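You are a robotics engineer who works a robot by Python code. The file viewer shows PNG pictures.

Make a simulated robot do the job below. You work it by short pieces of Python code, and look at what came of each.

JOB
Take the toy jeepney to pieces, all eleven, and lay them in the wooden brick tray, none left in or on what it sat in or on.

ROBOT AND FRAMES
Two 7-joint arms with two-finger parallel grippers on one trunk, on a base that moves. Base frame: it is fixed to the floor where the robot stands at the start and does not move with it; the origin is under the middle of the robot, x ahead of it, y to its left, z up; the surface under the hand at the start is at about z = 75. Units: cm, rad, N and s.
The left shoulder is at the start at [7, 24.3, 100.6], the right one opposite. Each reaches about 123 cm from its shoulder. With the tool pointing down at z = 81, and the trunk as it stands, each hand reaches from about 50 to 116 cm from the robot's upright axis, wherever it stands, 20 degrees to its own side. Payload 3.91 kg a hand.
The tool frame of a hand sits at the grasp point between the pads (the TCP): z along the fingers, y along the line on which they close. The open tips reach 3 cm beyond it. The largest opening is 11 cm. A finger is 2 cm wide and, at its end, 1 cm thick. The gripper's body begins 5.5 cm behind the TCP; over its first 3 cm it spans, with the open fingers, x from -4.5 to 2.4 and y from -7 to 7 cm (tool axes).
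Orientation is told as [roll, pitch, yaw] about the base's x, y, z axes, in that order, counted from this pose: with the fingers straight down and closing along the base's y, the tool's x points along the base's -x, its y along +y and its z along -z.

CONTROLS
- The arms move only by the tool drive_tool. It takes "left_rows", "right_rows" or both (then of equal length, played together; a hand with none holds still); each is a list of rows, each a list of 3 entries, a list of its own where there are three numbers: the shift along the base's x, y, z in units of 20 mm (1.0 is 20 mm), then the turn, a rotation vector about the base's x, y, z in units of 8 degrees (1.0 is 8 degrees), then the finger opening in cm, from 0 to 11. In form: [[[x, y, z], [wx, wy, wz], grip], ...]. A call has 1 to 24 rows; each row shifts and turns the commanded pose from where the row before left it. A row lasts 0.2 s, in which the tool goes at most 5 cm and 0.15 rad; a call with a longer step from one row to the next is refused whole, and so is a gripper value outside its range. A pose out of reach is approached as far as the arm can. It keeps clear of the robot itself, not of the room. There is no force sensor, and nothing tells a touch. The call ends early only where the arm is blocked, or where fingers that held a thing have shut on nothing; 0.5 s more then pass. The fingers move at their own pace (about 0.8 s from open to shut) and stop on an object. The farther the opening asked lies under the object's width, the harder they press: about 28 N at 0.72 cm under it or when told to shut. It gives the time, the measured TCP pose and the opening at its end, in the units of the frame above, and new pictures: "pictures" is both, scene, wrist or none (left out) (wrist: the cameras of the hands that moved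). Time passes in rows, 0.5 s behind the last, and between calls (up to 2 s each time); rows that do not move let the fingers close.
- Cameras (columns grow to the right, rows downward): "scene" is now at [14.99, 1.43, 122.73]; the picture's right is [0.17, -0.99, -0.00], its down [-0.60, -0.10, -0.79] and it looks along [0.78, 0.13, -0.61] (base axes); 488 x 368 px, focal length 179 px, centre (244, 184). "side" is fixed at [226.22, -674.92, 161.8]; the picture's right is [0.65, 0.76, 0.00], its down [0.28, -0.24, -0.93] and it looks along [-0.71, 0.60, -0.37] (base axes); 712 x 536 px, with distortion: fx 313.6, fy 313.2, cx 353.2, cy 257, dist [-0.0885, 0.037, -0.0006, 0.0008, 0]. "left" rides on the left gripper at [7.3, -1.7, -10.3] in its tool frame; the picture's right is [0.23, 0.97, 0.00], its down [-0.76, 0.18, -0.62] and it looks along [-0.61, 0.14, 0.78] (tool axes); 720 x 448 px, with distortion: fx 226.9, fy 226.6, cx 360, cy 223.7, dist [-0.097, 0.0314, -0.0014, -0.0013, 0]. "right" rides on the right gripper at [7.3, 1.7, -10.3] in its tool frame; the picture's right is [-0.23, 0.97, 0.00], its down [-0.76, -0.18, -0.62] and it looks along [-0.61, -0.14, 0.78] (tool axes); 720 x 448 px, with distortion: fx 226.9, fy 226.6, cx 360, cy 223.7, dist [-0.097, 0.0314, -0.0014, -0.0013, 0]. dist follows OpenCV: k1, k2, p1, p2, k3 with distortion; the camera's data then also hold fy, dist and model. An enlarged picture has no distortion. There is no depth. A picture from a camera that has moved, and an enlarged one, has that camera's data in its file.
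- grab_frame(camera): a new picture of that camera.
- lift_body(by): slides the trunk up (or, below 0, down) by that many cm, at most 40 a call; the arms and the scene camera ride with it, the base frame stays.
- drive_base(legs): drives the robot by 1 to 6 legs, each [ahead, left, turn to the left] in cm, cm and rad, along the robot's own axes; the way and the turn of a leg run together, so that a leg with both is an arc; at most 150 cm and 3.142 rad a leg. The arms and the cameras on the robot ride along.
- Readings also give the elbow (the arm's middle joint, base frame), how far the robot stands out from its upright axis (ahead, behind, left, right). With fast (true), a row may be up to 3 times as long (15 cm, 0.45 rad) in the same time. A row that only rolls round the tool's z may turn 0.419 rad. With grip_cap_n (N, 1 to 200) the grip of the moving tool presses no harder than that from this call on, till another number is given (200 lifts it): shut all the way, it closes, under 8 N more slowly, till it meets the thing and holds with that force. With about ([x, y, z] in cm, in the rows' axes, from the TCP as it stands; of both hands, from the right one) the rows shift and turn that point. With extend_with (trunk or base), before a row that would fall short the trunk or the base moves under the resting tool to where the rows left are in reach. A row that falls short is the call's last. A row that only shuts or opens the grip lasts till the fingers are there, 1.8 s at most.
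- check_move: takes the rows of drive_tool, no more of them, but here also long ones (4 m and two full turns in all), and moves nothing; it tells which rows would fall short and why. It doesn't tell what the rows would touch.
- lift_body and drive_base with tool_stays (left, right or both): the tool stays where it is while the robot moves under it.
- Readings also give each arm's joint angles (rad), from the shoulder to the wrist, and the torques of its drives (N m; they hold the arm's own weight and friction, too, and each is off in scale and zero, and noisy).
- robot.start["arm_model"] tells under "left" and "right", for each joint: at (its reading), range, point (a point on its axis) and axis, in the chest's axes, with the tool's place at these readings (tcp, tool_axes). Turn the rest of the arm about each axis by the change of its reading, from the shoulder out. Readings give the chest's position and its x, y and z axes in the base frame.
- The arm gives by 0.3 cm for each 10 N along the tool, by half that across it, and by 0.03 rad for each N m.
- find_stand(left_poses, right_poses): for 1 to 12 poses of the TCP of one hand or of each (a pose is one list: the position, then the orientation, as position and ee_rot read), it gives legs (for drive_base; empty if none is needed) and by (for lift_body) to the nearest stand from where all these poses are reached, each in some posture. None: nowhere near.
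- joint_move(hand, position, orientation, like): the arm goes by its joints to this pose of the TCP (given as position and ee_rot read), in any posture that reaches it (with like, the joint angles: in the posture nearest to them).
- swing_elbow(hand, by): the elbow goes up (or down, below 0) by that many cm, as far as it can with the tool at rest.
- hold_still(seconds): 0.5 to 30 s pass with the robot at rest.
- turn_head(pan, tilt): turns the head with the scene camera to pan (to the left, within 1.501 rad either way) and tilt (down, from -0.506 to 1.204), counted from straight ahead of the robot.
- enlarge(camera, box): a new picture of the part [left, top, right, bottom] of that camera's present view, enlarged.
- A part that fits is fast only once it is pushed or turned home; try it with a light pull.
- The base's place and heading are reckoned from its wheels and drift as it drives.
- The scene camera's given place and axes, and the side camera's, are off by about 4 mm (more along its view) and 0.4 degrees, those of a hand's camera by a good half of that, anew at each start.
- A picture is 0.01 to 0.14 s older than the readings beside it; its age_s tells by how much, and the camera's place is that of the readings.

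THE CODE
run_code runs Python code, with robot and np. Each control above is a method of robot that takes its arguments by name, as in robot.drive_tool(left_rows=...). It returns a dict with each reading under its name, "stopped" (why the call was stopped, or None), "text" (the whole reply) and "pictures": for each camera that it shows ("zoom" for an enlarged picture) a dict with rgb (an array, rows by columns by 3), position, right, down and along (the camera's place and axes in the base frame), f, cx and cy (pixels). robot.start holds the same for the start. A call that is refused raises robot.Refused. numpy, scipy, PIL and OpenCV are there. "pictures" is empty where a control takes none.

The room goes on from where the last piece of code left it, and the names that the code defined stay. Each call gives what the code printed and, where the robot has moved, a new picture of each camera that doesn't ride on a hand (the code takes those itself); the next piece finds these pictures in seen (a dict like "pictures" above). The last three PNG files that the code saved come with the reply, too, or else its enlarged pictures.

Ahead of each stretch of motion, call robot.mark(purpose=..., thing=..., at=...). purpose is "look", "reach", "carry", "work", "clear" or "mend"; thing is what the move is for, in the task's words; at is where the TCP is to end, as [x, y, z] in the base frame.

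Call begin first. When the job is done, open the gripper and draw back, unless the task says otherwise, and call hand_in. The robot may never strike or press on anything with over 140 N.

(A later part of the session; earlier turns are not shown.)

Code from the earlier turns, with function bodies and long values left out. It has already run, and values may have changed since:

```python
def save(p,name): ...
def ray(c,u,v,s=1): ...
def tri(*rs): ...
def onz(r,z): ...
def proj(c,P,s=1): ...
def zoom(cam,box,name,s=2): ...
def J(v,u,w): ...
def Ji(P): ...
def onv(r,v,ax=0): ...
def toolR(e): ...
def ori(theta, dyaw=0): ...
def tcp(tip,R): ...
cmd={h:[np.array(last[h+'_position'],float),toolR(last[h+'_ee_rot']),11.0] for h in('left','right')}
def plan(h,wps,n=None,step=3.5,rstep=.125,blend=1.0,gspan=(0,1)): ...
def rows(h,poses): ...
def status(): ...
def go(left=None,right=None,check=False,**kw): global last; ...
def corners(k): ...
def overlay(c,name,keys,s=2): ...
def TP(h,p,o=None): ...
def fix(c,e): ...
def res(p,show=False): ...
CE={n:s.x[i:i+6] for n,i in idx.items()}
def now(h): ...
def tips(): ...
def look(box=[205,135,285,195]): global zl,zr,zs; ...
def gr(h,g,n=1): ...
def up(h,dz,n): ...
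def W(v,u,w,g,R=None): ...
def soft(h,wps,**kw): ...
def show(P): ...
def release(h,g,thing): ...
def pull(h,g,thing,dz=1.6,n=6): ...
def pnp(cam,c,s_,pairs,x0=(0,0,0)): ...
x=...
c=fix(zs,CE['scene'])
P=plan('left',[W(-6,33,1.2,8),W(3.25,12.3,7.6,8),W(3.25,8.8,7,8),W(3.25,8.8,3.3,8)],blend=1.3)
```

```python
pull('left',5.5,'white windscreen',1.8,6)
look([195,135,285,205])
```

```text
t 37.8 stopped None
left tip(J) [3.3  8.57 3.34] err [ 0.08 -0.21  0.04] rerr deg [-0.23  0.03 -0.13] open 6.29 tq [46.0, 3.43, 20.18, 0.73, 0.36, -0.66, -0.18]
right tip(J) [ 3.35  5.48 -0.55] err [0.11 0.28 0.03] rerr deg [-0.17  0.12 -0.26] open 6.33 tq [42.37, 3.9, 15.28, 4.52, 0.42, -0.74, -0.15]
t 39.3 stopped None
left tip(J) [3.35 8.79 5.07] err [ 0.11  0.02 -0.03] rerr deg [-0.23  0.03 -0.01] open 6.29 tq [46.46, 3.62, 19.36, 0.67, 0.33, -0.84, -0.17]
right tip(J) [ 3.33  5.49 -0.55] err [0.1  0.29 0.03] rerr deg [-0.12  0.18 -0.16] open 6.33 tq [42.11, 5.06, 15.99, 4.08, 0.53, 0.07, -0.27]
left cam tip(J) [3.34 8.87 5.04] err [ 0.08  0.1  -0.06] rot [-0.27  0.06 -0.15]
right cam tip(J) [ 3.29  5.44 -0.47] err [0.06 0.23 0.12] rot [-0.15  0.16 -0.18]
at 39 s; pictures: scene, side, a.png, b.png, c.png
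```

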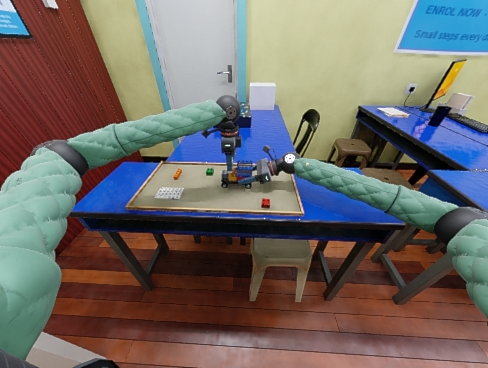

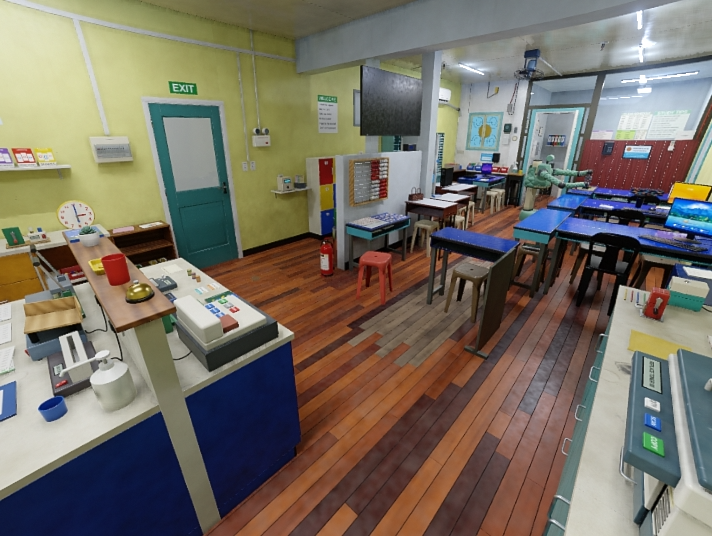

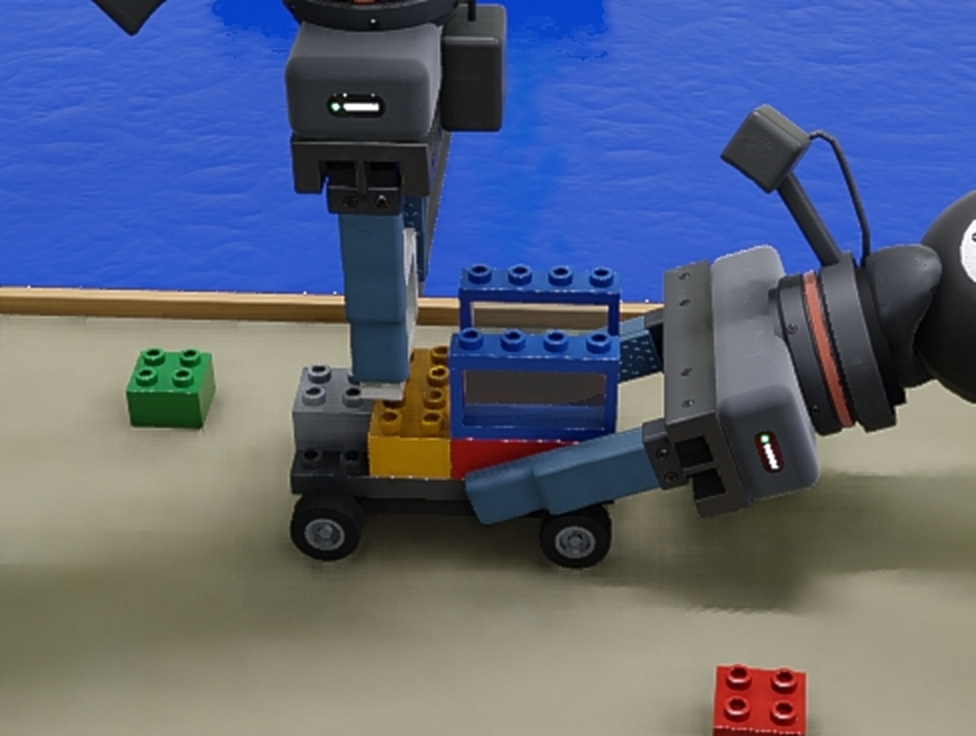

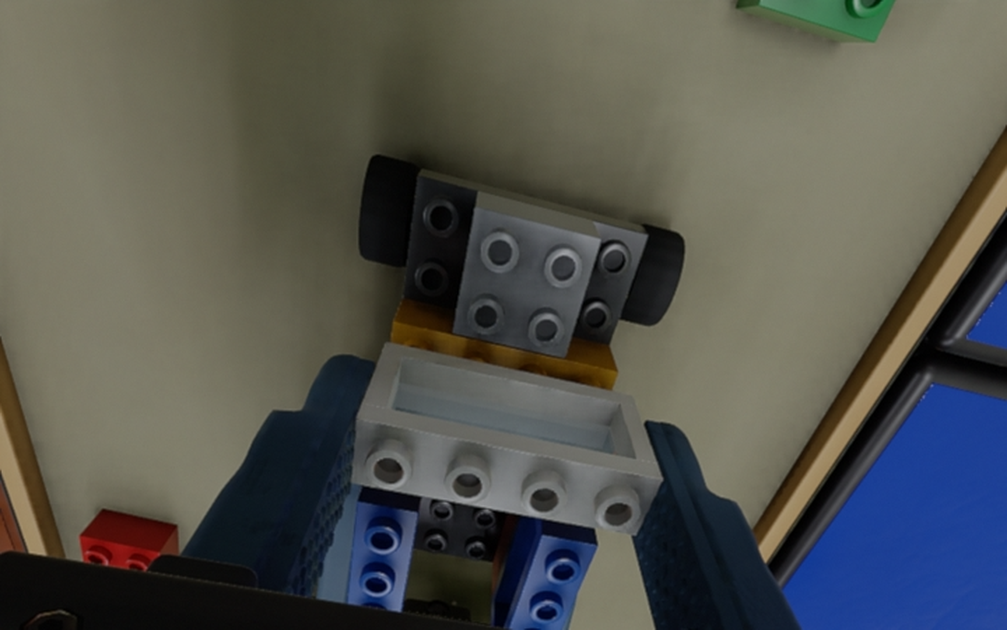

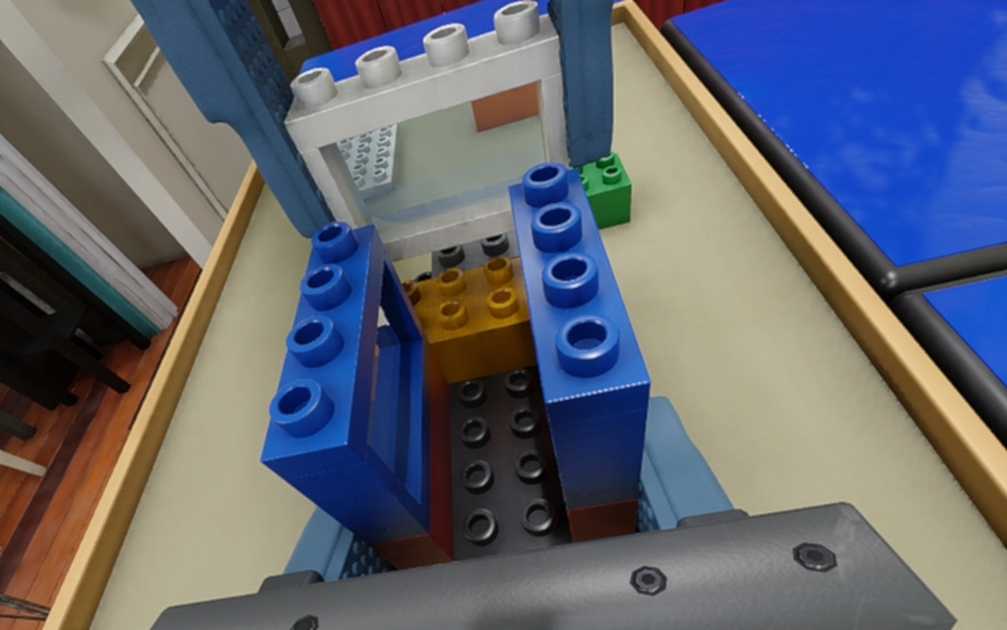

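```python
P=soft('left',[W(4.2,14,5.4,5.5),W(6.5,28.3,3,5.5),W(6.5,28.3,-1.85,5.5)],blend=1.5);show(P)
robot.mark(purpose='carry',thing='white windscreen',at=P[-1][0].tolist())
go(left=P);tips()
release('left',8.0,'white windscreen');tips()
P=plan('left',[W(6.5,28.3,3.6,8),W(.9,9,8.2,3.1),W(.9,3.3,7.4,3.1),W(.9,3.3,2.4,3.1)],blend=1.3);show(P)
go(left=P,check=True)
robot.mark(purpose='reach',thing='near blue window',at=P[-1][0].tolist())
go(left=P)
look([165,130,275,213])
```

```text
[[ 3.46  3.87  4.46  5.01  5.56  6.1   6.46  6.5   6.5   6.5 ]
 [ 9.94 12.23 15.64 19.04 22.44 25.81 28.07 28.29 28.3  28.3 ]
 [ 5.17  5.28  5.1   4.55  3.98  3.39  1.84 -0.29 -1.45 -1.85]]
t 41.7 stopped None
left tip(J) [ 6.45 28.3  -1.91] err [-0.05  0.01 -0.06] rerr deg [-0.23 -0.03 -0.01] open 6.29 tq [36.82, 5.75, 17.16, 1.65, 0.16, -0.49, -0.16]
right tip(J) [ 3.34  5.5  -0.55] err [0.11 0.3  0.03] rerr deg [-0.12  0.18 -0.16] open 6.33 tq [43.72, 4.74, 15.93, 5.82, 0.7, 0.18, -0.28]
left cam tip(J) [ 6.49 28.3  -1.78] err [-0.01  0.02  0.07] rot [-0.28 -0.04 -0.12]
right cam tip(J) [ 3.3   5.45 -0.47] err [0.06 0.24 0.12] rot [-0.17  0.16 -0.23]
t 42.6 stopped None
left tip(J) [ 6.4  28.18 -2.05] err [-0.08 -0.12 -0.2 ] rerr deg [-0.24  0.09 -0.13] open 8.02 tq [40.54, 6.41, 20.35, 0.9, 0.4, -0.8, -0.05]
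right tip(J) [ 3.34  5.51 -0.56] err [0.11 0.31 0.03] rerr deg [-0.29  0.18 -0.05] open 6.33 tq [42.88, 4.3, 15.52, 4.37, 0.45, -0.15, -0.26]
left cam tip(J) [ 6.54 28.31 -1.9 ] err [ 0.04  0.03 -0.05] rot [-0.39  0.04 -0.03]
right cam tip(J) [ 3.3   5.46 -0.46] err [0.07 0.25 0.12] rot [-0.19  0.15 -0.18]
[[ 6.5   6.49  6.13  5.25  4.34  3.43  2.52  1.62  0.96  0.9   0.9   0.9   0.9 ]
 [28.3  28.27 27.02 24.   20.87 17.73 14.6  11.47  8.28  5.04  3.36  3.3   3.3 ]
 [-0.73  1.47  3.79  4.62  5.37  6.12  6.87  7.61  8.01  7.58  5.69  3.52  2.4 ]]
every row is in reach
t 45.7 stopped None
left tip(J) [0.93 3.34 2.21] err [ 0.04  0.04 -0.19] rerr deg [ 0.09  0.18 -0.01] open 3.05 tq [47.18, 2.6, 19.84, 0.86, 0.34, -0.61, -0.19]
right tip(J) [ 3.33  5.5  -0.56] err [0.1  0.3  0.03] rerr deg [-0.24  0.19 -0.05] open 6.33 tq [42.66, 4.93, 15.22, 3.73, 0.58, -0.17, -0.32]
left cam tip(J) [0.84 3.34 2.48] err [-0.06  0.03  0.08] rot [ 0.04  0.02 -0.06]
right cam tip(J) [ 3.28  5.45 -0.47] err [0.05 0.24 0.12] rot [-0.19  0.16 -0.09]
at 46 s; pictures: scene, side, a.png, b.png, c.png
```

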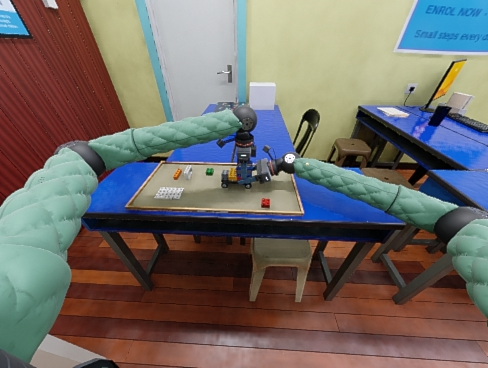

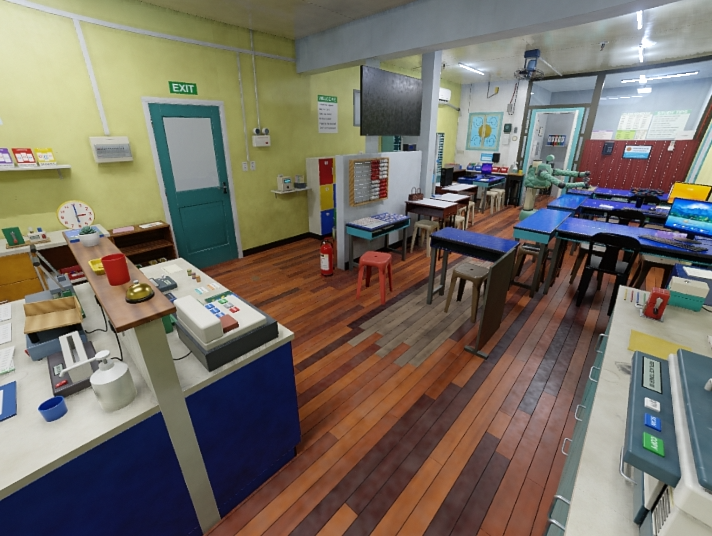

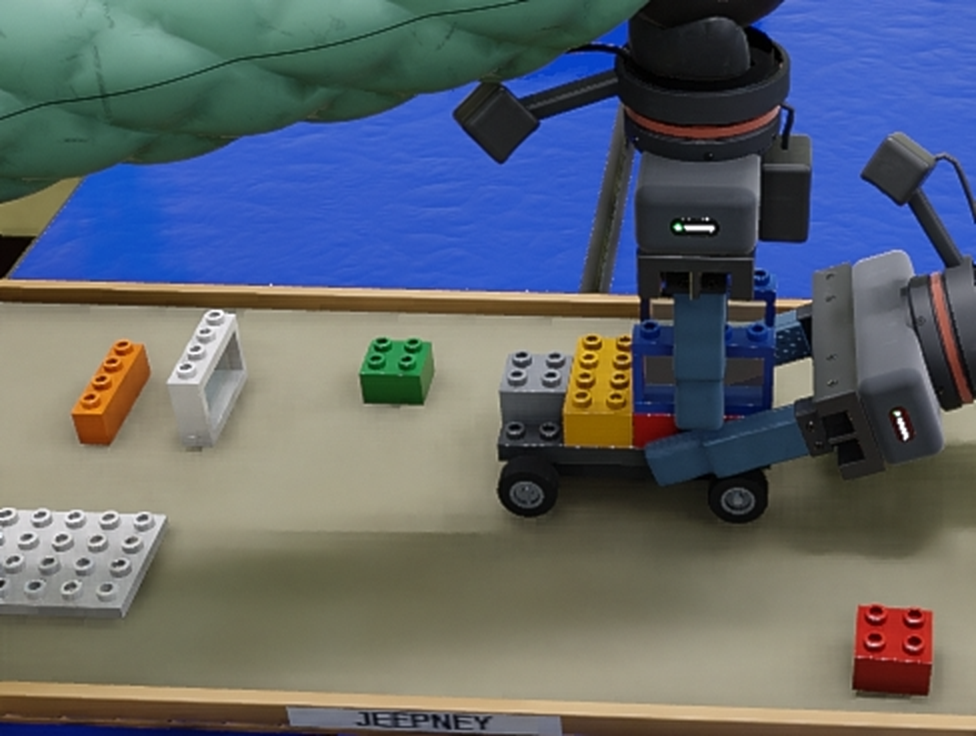

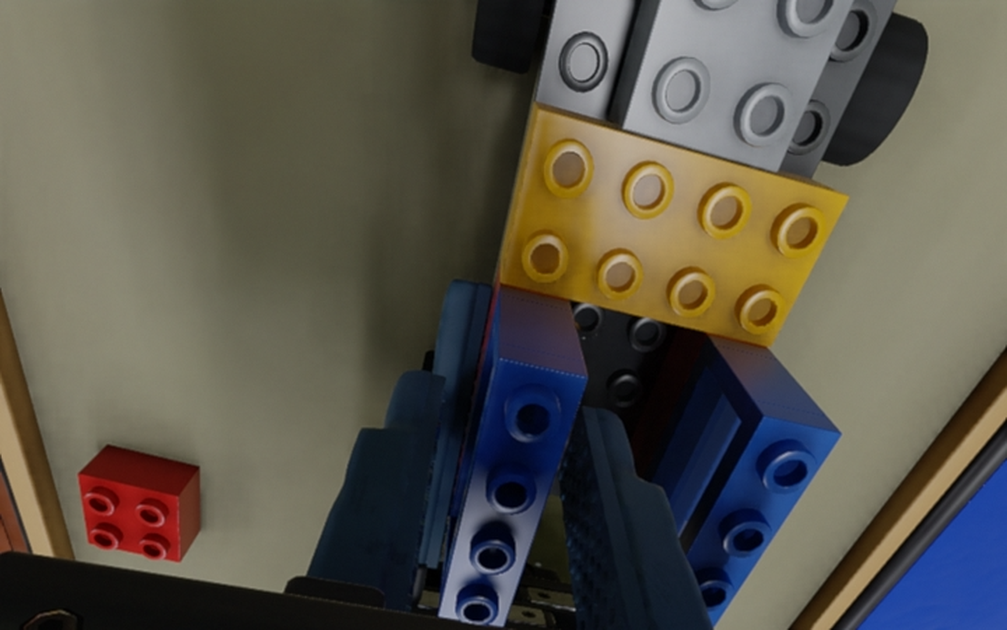

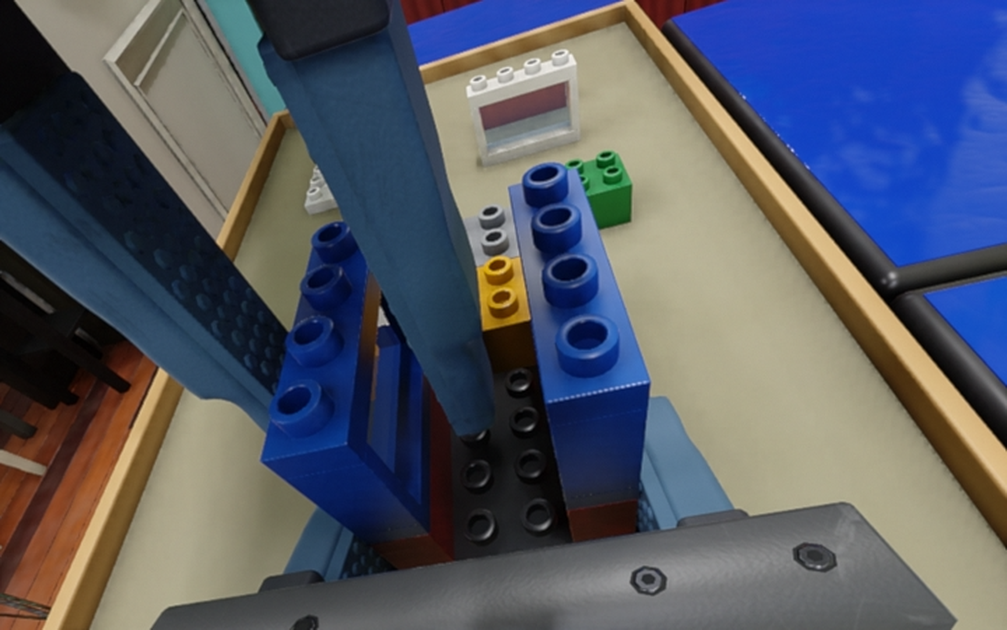

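```python
x=pnp('left',zl,1.4,[((538,109),(0,9.6,1.92)),((849,197),(6.4,9.6,1.92)),((500,283),(0,6.4,1.92)),((770,347),(6.4,6.4,1.92)),((498,358),(0,6.4,5.76)),((587,378),(1.6,6.4,5.76)),((841,434),(6.4,6.4,5.76))])
assert abs(x[0]+.8-.84)<.2
pull('left',.7,'near blue window',2.0,7)
look([195,135,285,205])
```

```text
shift [-0.06  0.05  0.13] rot deg [ 1.02 -0.34  0.06] res 0.021977587909955076
t 46.5 stopped None
left tip(J) [0.81 3.25 2.52] err [-0.07 -0.06  0.12] rerr deg [ 0.09  0.24 -0.01] open 1.51 tq [47.18, 2.58, 19.4, -0.42, 0.17, -0.61, -0.09]
right tip(J) [ 3.32  5.49 -0.56] err [0.09 0.29 0.03] rerr deg [-0.24  0.19 -0.05] open 6.33 tq [42.24, 5.55, 14.52, 3.66, 0.45, -0.62, -0.25]
t 48.5 stopped None
left tip(J) [0.91 3.3  4.37] err [ 0.03 -0.   -0.03] rerr deg [ 0.09  0.24 -0.01] open 1.51 tq [48.48, 3.11, 20.53, 0.75, 0.28, -0.77, -0.04]
right tip(J) [ 3.33  5.45 -0.55] err [0.1  0.25 0.03] rerr deg [-0.07  0.23 -0.11] open 6.33 tq [42.94, 4.45, 15.68, 4.28, 0.55, -0.65, -0.13]
left cam tip(J) [0.87 3.33 4.35] err [-0.02  0.03 -0.05] rot [-0.05  0.17 -0.02]
right cam tip(J) [ 3.28  5.41 -0.47] err [0.05 0.2  0.12] rot [-0.16  0.18 -0.18]
at 48 s; pictures: scene, side, a.png, b.png, c.png
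```

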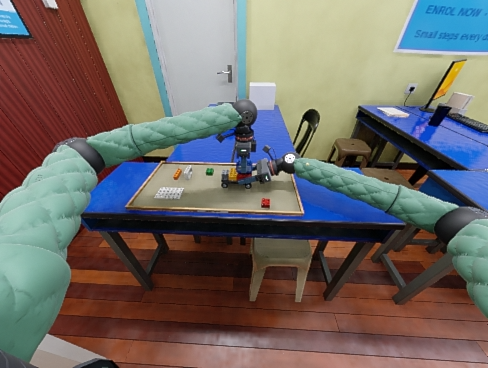

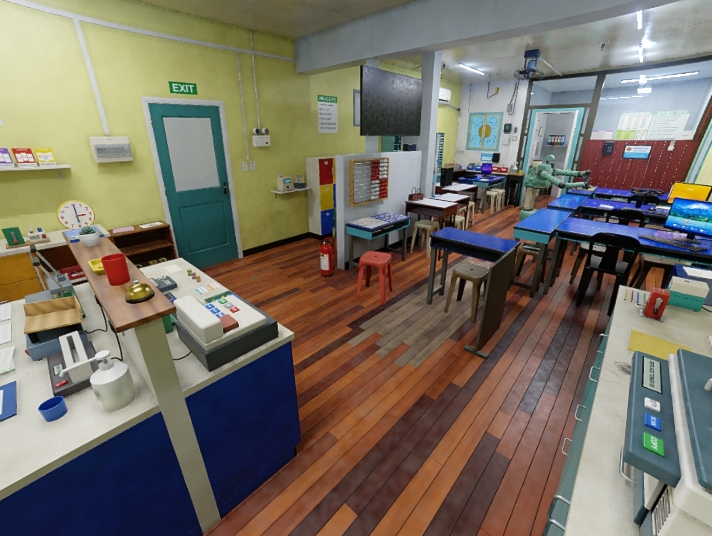

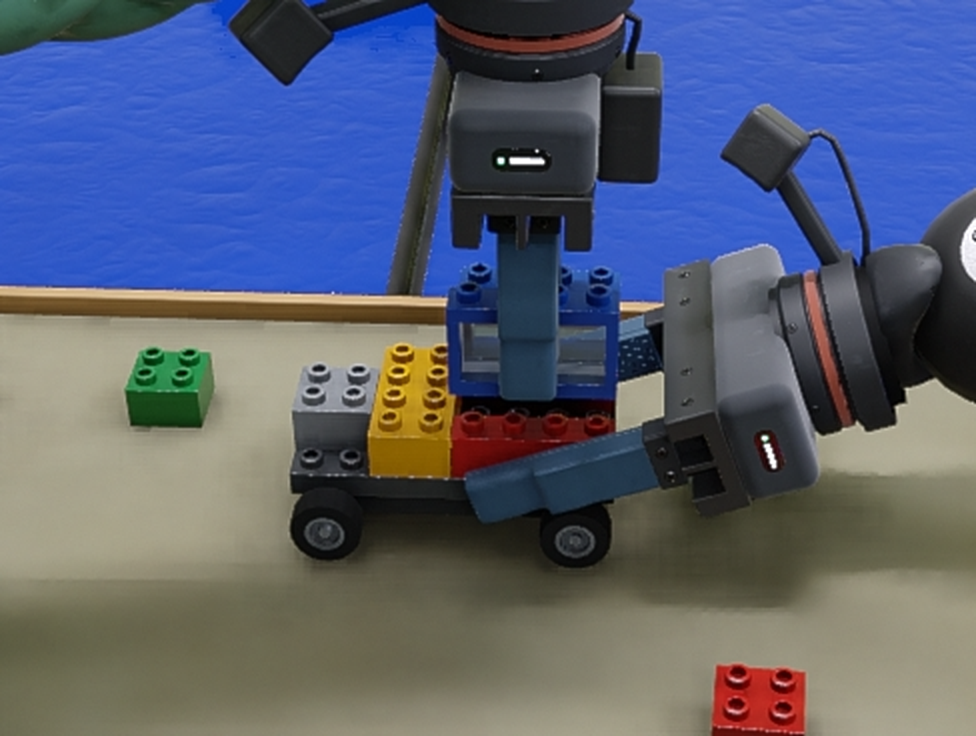

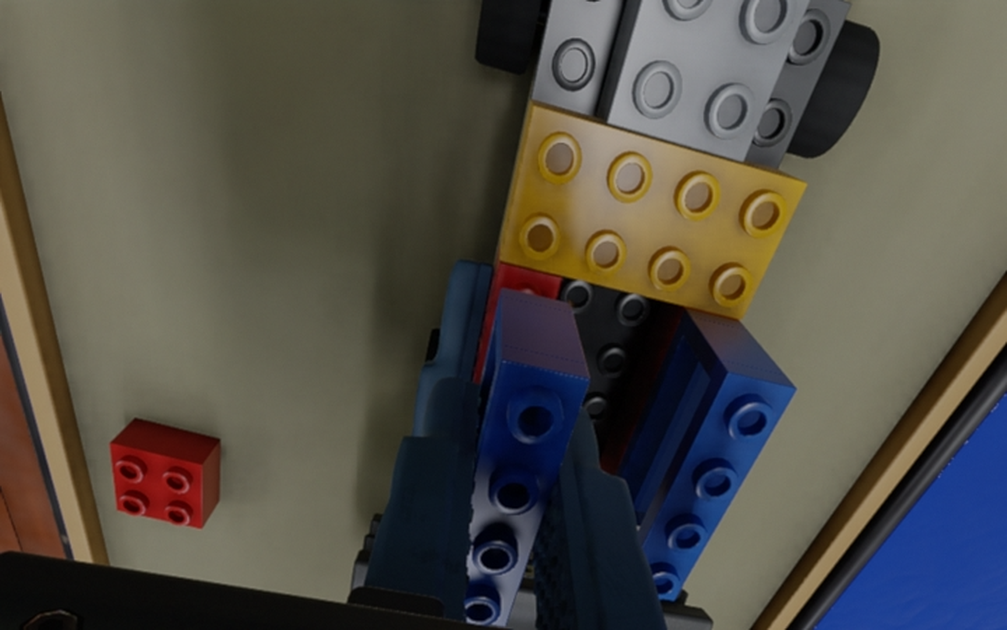

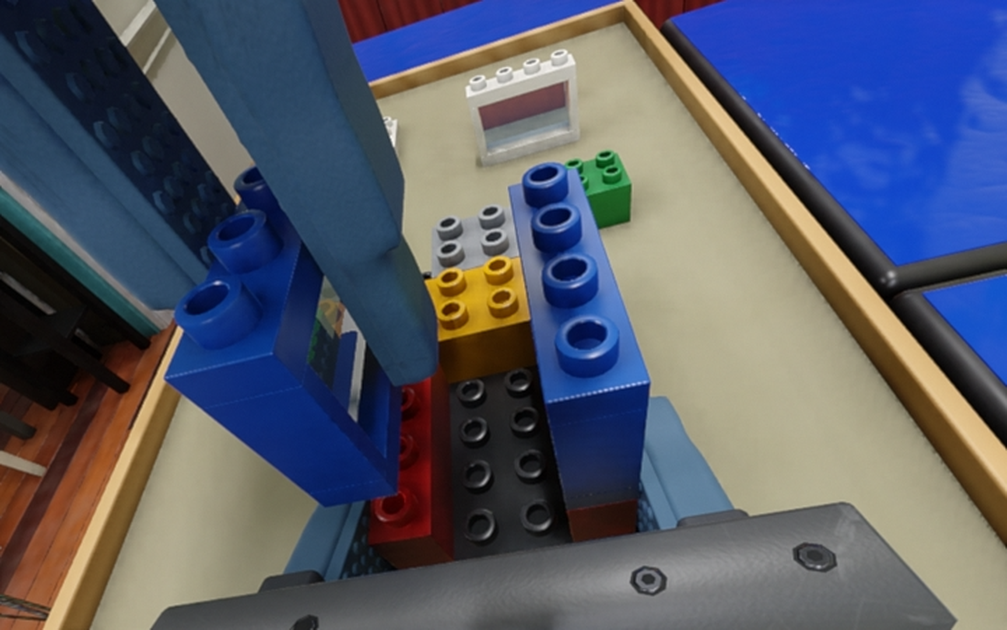

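```python
def place(h,wps,thing,g,blend=1.5):
    P=soft(h,wps,blend=blend)
    robot.mark(purpose='carry',thing=thing,at=P[-1][0].tolist())
    go(**{h:P});tips();release(h,g,thing);tips()
def reach(h,wps,thing,blend=1.3):
    P=plan(h,wps,blend=blend)
    robot.mark(purpose='reach',thing=thing,at=P[-1][0].tolist());go(**{h:P})
place('left',[W(-3.5,11,4.7,.7),W(-9.3,21.5,1.5,.7),W(-9.3,21.5,-2.75,.7)],'near blue window',3.3)
reach('left',[W(-9.3,21.5,3.8,3.3),W(4.2,7,8.6,3.3),W(5.68,3.3,8,3.3),W(5.68,3.3,2.4,3.3)],'far blue window',1.1)
look([165,130,275,213])
```

```text
t 50.9 stopped None
left tip(J) [-9.19 21.47 -2.63] err [ 0.12 -0.02  0.12] rerr deg [0.03 0.23 0.16] open 1.5 tq [32.49, 5.79, 17.56, 0.89, 0.43, -0.46, -0.2]
right tip(J) [ 3.34  5.5  -0.56] err [0.11 0.3  0.03] rerr deg [-0.3   0.22 -0.17] open 6.33 tq [41.62, 4.94, 16.47, 5.21, 0.74, -0.28, -0.47]
left cam tip(J) [-9.25 21.53 -2.63] err [0.05 0.03 0.12] rot [0.01 0.02 0.02]
right cam tip(J) [ 3.29  5.46 -0.47] err [0.06 0.25 0.12] rot [-0.17  0.17 -0.19]
t 51.6 stopped None
left tip(J) [-9.15 21.48 -2.76] err [ 0.16 -0.   -0.01] rerr deg [0.03 0.23 0.16] open 3.28 tq [34.25, 7.75, 17.84, 0.83, 0.52, -0.8, -0.2]
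right tip(J) [ 3.33  5.52 -0.56] err [0.1  0.32 0.03] rerr deg [-0.3   0.22 -0.06] open 6.33 tq [42.9, 4.74, 15.33, 4.01, 0.63, -0.09, -0.22]
left cam tip(J) [-9.15 21.51 -2.8 ] err [ 0.15  0.03 -0.05] rot [-0.08  0.14 -0.11]
right cam tip(J) [ 3.29  5.48 -0.47] err [0.06 0.27 0.12] rot [-0.19  0.17 -0.12]
t 54.8 stopped None
left tip(J) [5.77 3.25 2.26] err [ 0.11 -0.04 -0.14] rerr deg [0.03 0.23 0.16] open 3.28 tq [49.98, 3.35, 21.17, 1.64, 0.43, -0.91, -0.16]
right tip(J) [ 3.33  5.48 -0.56] err [0.11 0.28 0.03] rerr deg [-0.24  0.21  0.  ] open 6.33 tq [42.41, 5.45, 15.97, 4.93, 0.52, 0.08, -0.27]
left cam tip(J) [5.79 3.24 2.33] err [ 0.13 -0.05 -0.07] rot [-0.05  0.14 -0.03]
right cam tip(J) [ 3.28  5.43 -0.47] err [0.06 0.22 0.12] rot [-0.17  0.17 -0.11]
at 55 s; pictures: scene, side, a.png, b.png, c.png
```

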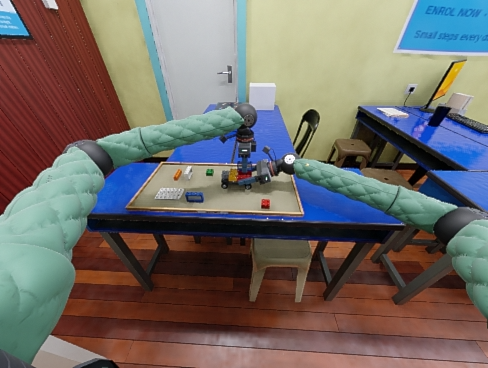

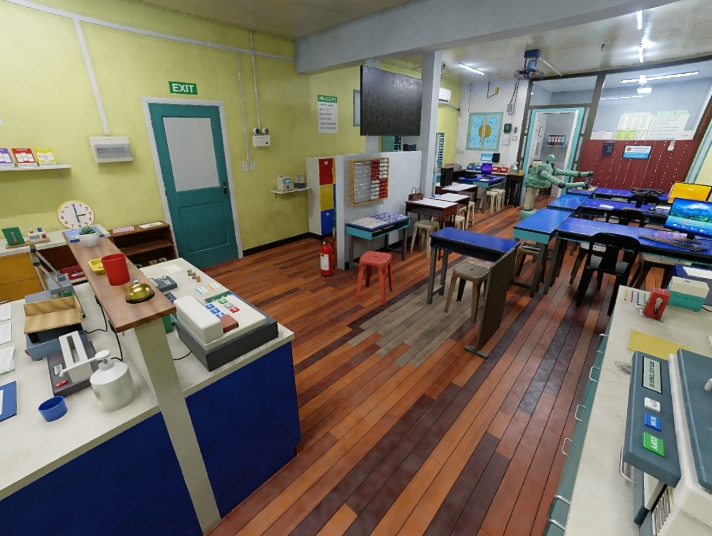

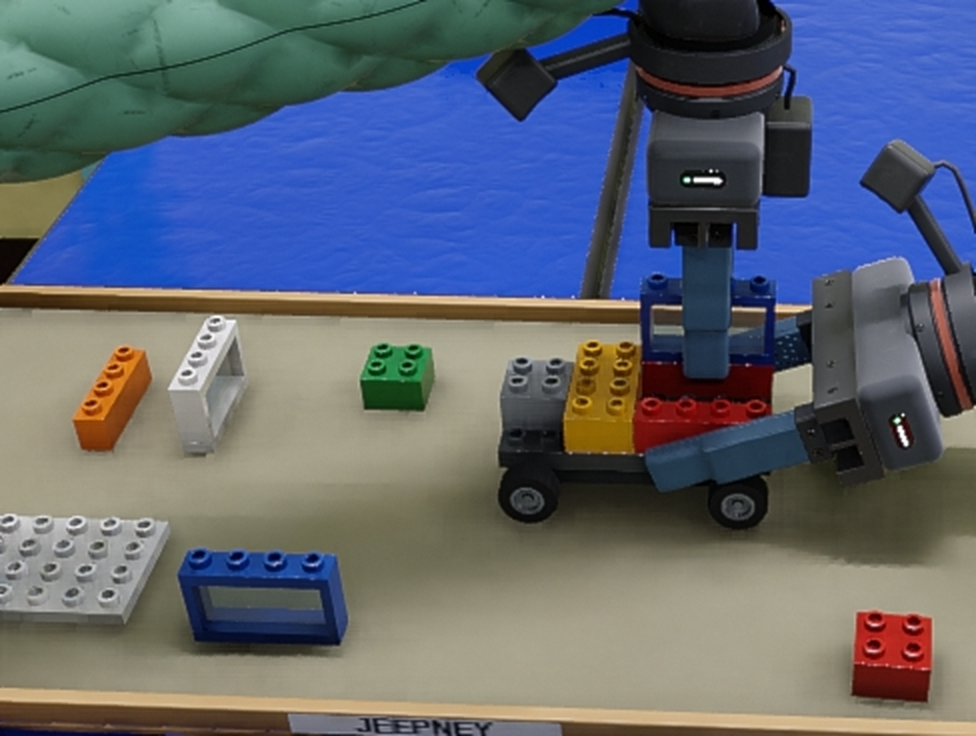

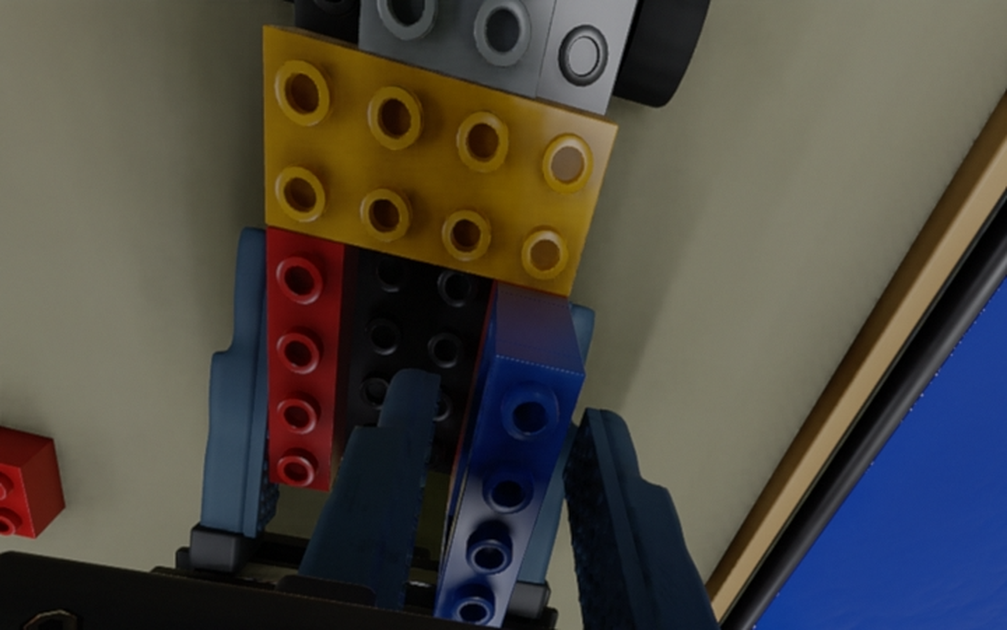

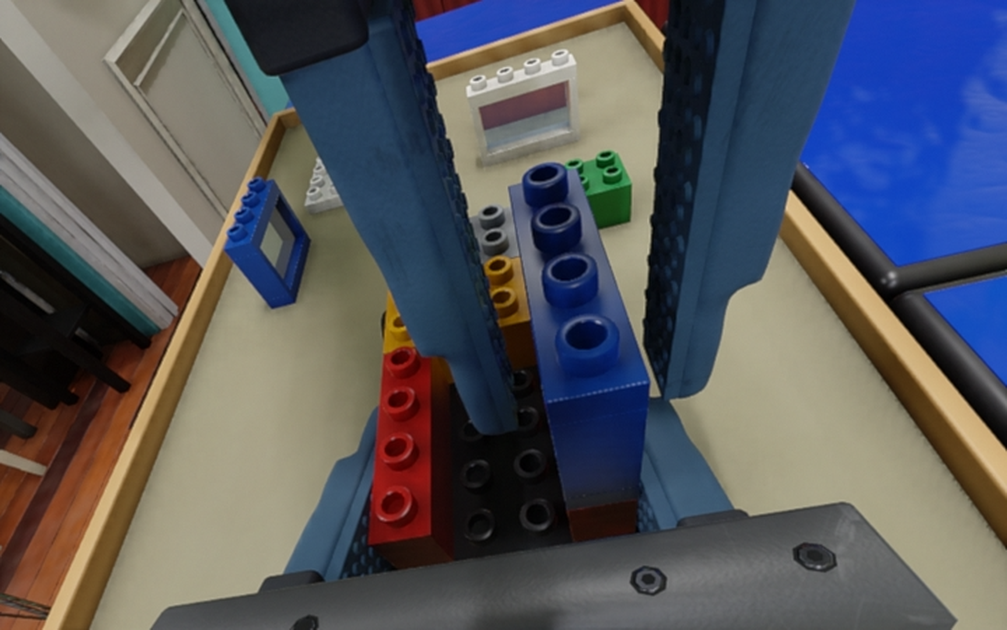

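```python
pull('left',.7,'far blue window',2.0,7)
look([195,135,285,205])
```

```text
t 55.6 stopped None
left tip(J) [5.71 3.1  2.26] err [ 0.07 -0.2  -0.14] rerr deg [0.07 0.35 0.05] open 1.53 tq [50.25, 3.18, 19.94, 0.26, -0.13, -0.54, -0.19]
right tip(J) [ 3.3   5.49 -0.56] err [0.07 0.29 0.03] rerr deg [-0.24  0.21 -0.11] open 6.33 tq [41.29, 4.84, 14.52, 5.77, 0.68, 0.62, -0.38]
t 57.5 stopped None
left tip(J) [5.82 3.28 4.38] err [ 0.15 -0.01 -0.02] rerr deg [0.09 0.24 0.05] open 1.53 tq [49.42, 2.0, 19.24, 0.67, 0.41, -1.05, -0.19]
right tip(J) [ 3.27  5.49 -0.56] err [0.05 0.28 0.03] rerr deg [-0.29  0.18  0.07] open 6.33 tq [42.75, 5.06, 15.02, 5.4, 0.5, -0.05, -0.14]
left cam tip(J) [5.85 3.28 4.48] err [0.18 0.01 0.08] rot [-0.09  0.18 -0.03]
right cam tip(J) [ 3.34  5.31 -0.57] err [0.12 0.11 0.02] rot [-0.34  0.22 -0.14]
at 57 s; pictures: scene, side, a.png, b.png, c.png
```

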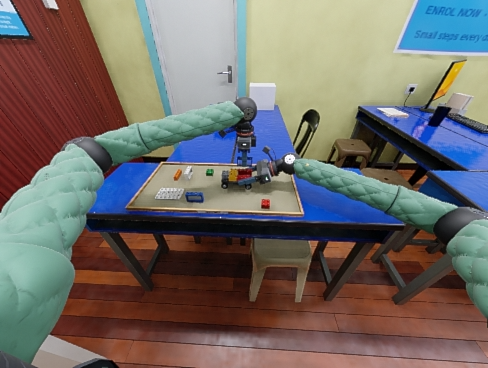

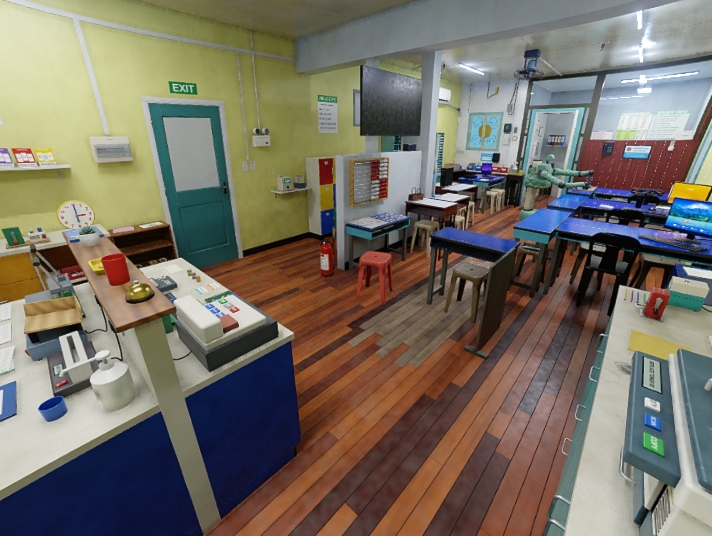

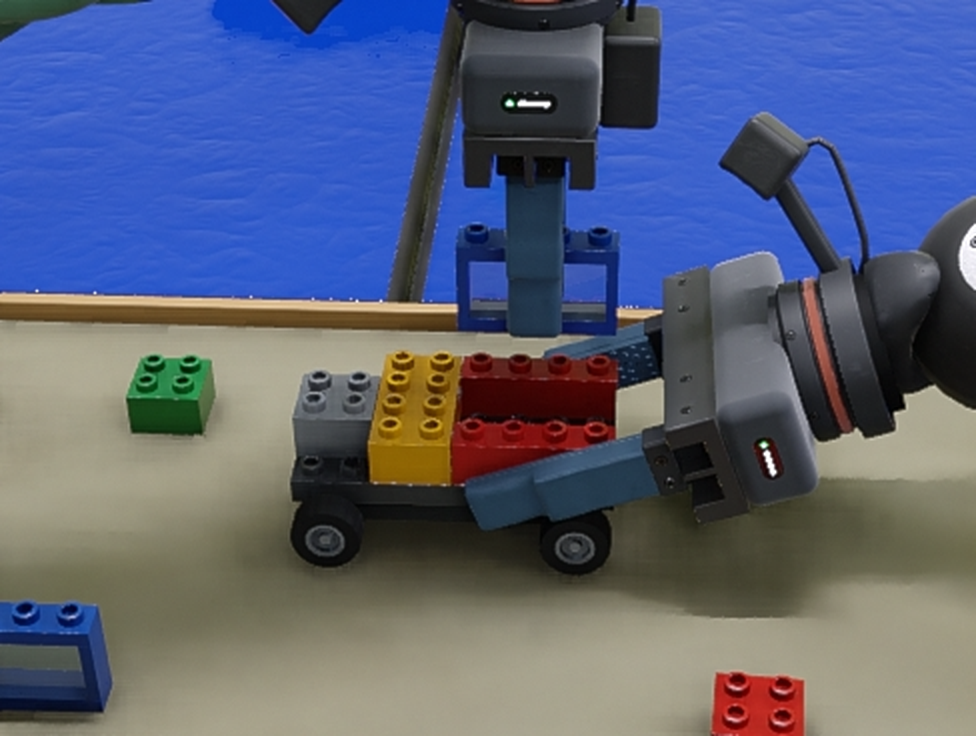

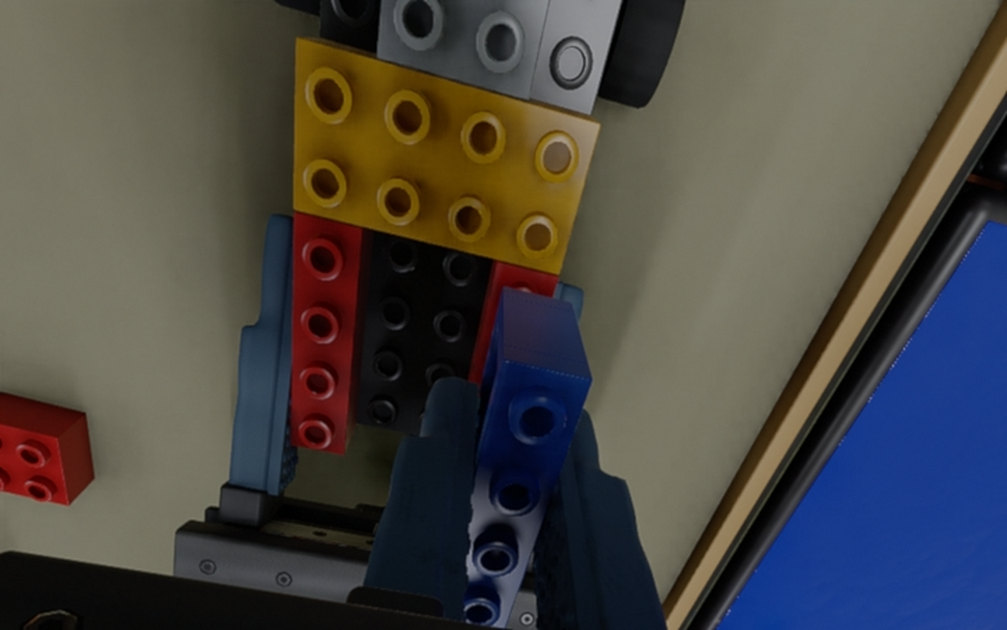

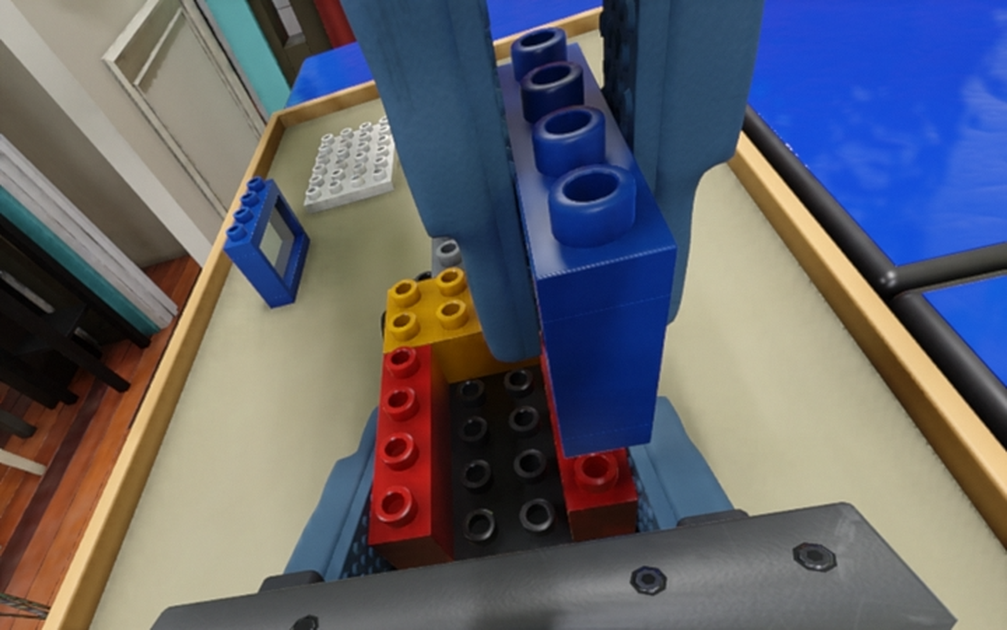

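```python
place('left',[W(-1.5,16,4.8,.7),W(-4,21.5,3,.7),W(-4,21.5,-2.8,.7)],'far blue window',3.2)
reach('left',[W(-4,21.5,3.8,3.2),W(3.25,11.3,4.8,4.8),W(3.25,11.3,.82,4.8)],'grey hood brick',1.1)
look([165,130,275,213])
```

```text
t 59.8 stopped None
left tip(J) [-4.03 21.59 -2.88] err [-0.03  0.09 -0.08] rerr deg [-0.03  0.28  0.05] open 1.53 tq [35.15, 6.63, 17.74, 1.1, 0.12, -0.81, -0.2]
right tip(J) [ 3.27  5.45 -0.65] err [ 0.04  0.24 -0.06] rerr deg [-0.24  0.19 -0.16] open 6.33 tq [43.05, 3.69, 17.08, 4.85, 0.75, -0.25, -0.15]
left cam tip(J) [-4.05 21.74 -2.67] err [-0.07  0.23  0.13] rot [ 0.01  0.22 -0.04]
right cam tip(J) [ 3.3   5.35 -0.58] err [0.08 0.15 0.02] rot [-0.34  0.22 -0.21]
t 60.5 stopped None
left tip(J) [-3.97 21.66 -2.85] err [ 0.02  0.17 -0.05] rerr deg [-0.08  0.22 -0.01] open 3.19 tq [38.07, 6.3, 18.22, 0.8, 0.41, -0.84, -0.12]
right tip(J) [ 3.27  5.47 -0.65] err [ 0.04  0.26 -0.06] rerr deg [-0.24  0.19 -0.16] open 6.33 tq [43.74, 5.59, 15.37, 4.21, 0.52, 0.05, -0.18]
left cam tip(J) [-4.06 21.72 -2.85] err [-0.07  0.22 -0.05] rot [-0.15  0.22 -0.06]
right cam tip(J) [ 3.38  5.45 -0.69] err [ 0.14  0.25 -0.09] rot [-0.34  0.18 -0.22]
t 62.7 stopped None
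left tip(J) [ 3.26 11.38  0.81] err [ 0.    0.09 -0.01] rerr deg [-0.18  0.04 -0.01] open 4.8 tq [45.58, 5.22, 19.85, 1.9, 0.27, -0.81, -0.27]
right tip(J) [ 3.26  5.46 -0.65] err [ 0.03  0.25 -0.06] rerr deg [-0.24  0.19 -0.16] open 6.33 tq [42.69, 4.38, 15.89, 3.23, 0.54, 0.04, -0.26]
left cam tip(J) [ 3.11 11.23  0.72] err [-0.12 -0.07 -0.1 ] rot [-0.23  0.06 -0.  ]
right cam tip(J) [ 3.37  5.44 -0.69] err [ 0.14  0.24 -0.09] rot [-0.34  0.18 -0.15]
at 63 s; pictures: scene, side, a.png, b.png, c.png
```

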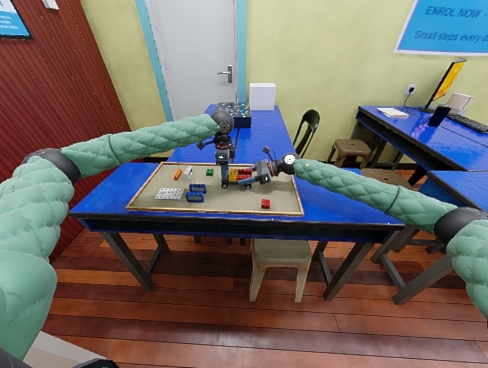

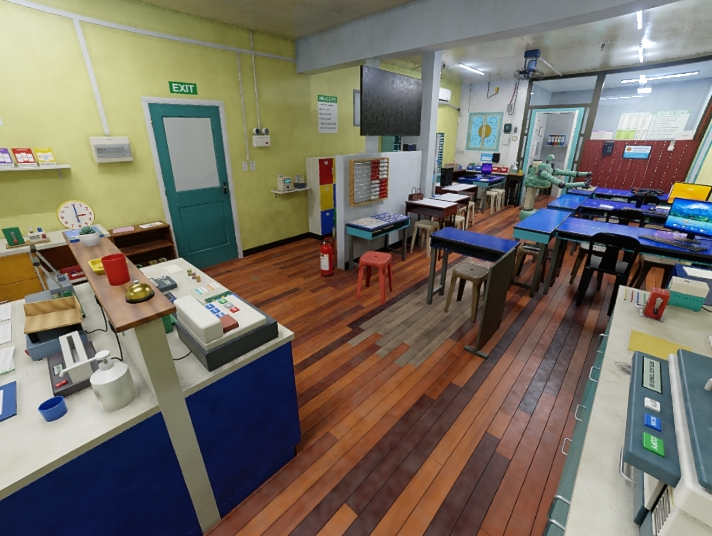

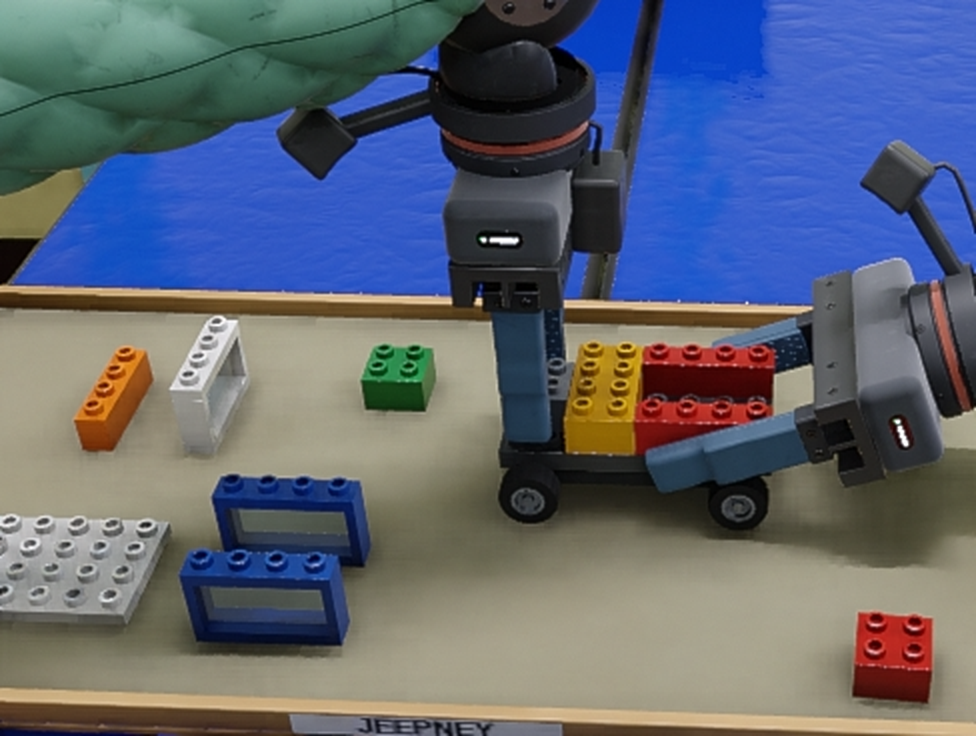

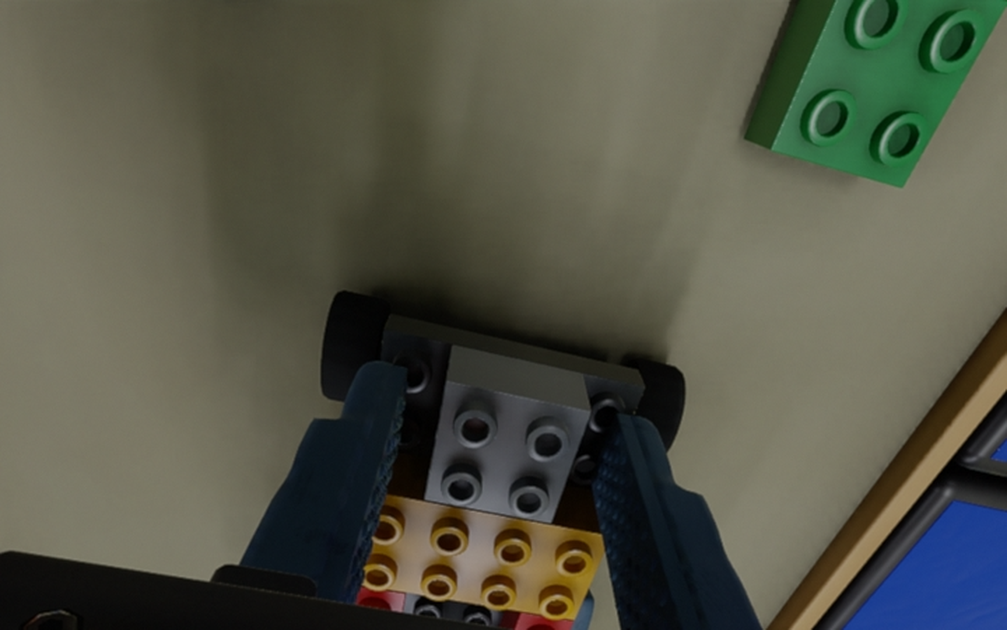

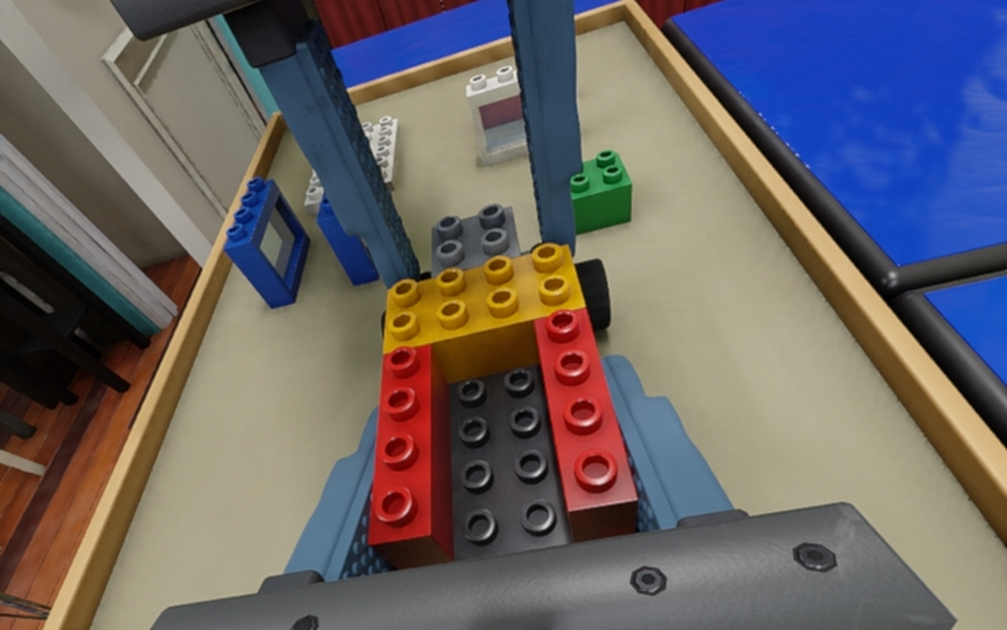

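```python
pull('left',2.3,'grey hood brick',2.0,7)
look([195,135,285,205])
```

```text
t 64.0 stopped None
left tip(J) [ 3.24 11.39  0.86] err [-0.01  0.11  0.04] rerr deg [-0.31  0.19 -0.01] open 3.06 tq [45.91, 5.63, 20.08, 0.19, 0.45, -1.16, -0.1]
right tip(J) [ 3.26  5.47 -0.65] err [ 0.03  0.26 -0.06] rerr deg [-0.24  0.19 -0.16] open 6.33 tq [43.4, 5.05, 15.58, 3.71, 0.51, -0.13, -0.25]
t 65.8 stopped None
left tip(J) [ 3.21 11.24  2.74] err [-0.02 -0.05 -0.08] rerr deg [-0.25  0.2  -0.01] open 3.06 tq [45.84, 4.17, 19.31, 0.83, 0.34, -0.81, -0.18]
right tip(J) [ 3.15  5.45 -0.46] err [-0.08  0.23  0.13] rerr deg [-0.35  0.14 -0.21] open 6.34 tq [40.28, 5.57, 13.04, 2.67, 0.2, 0.1, -0.16]
left cam tip(J) [ 3.31 11.3   2.92] err [0.07 0.03 0.1 ] rot [-0.46  0.2  -0.04]
right cam tip(J) [ 3.29  5.52 -0.38] err [0.05 0.31 0.22] rot [-0.32  0.11 -0.06]
at 66 s; pictures: scene, side, a.png, b.png, c.png
```

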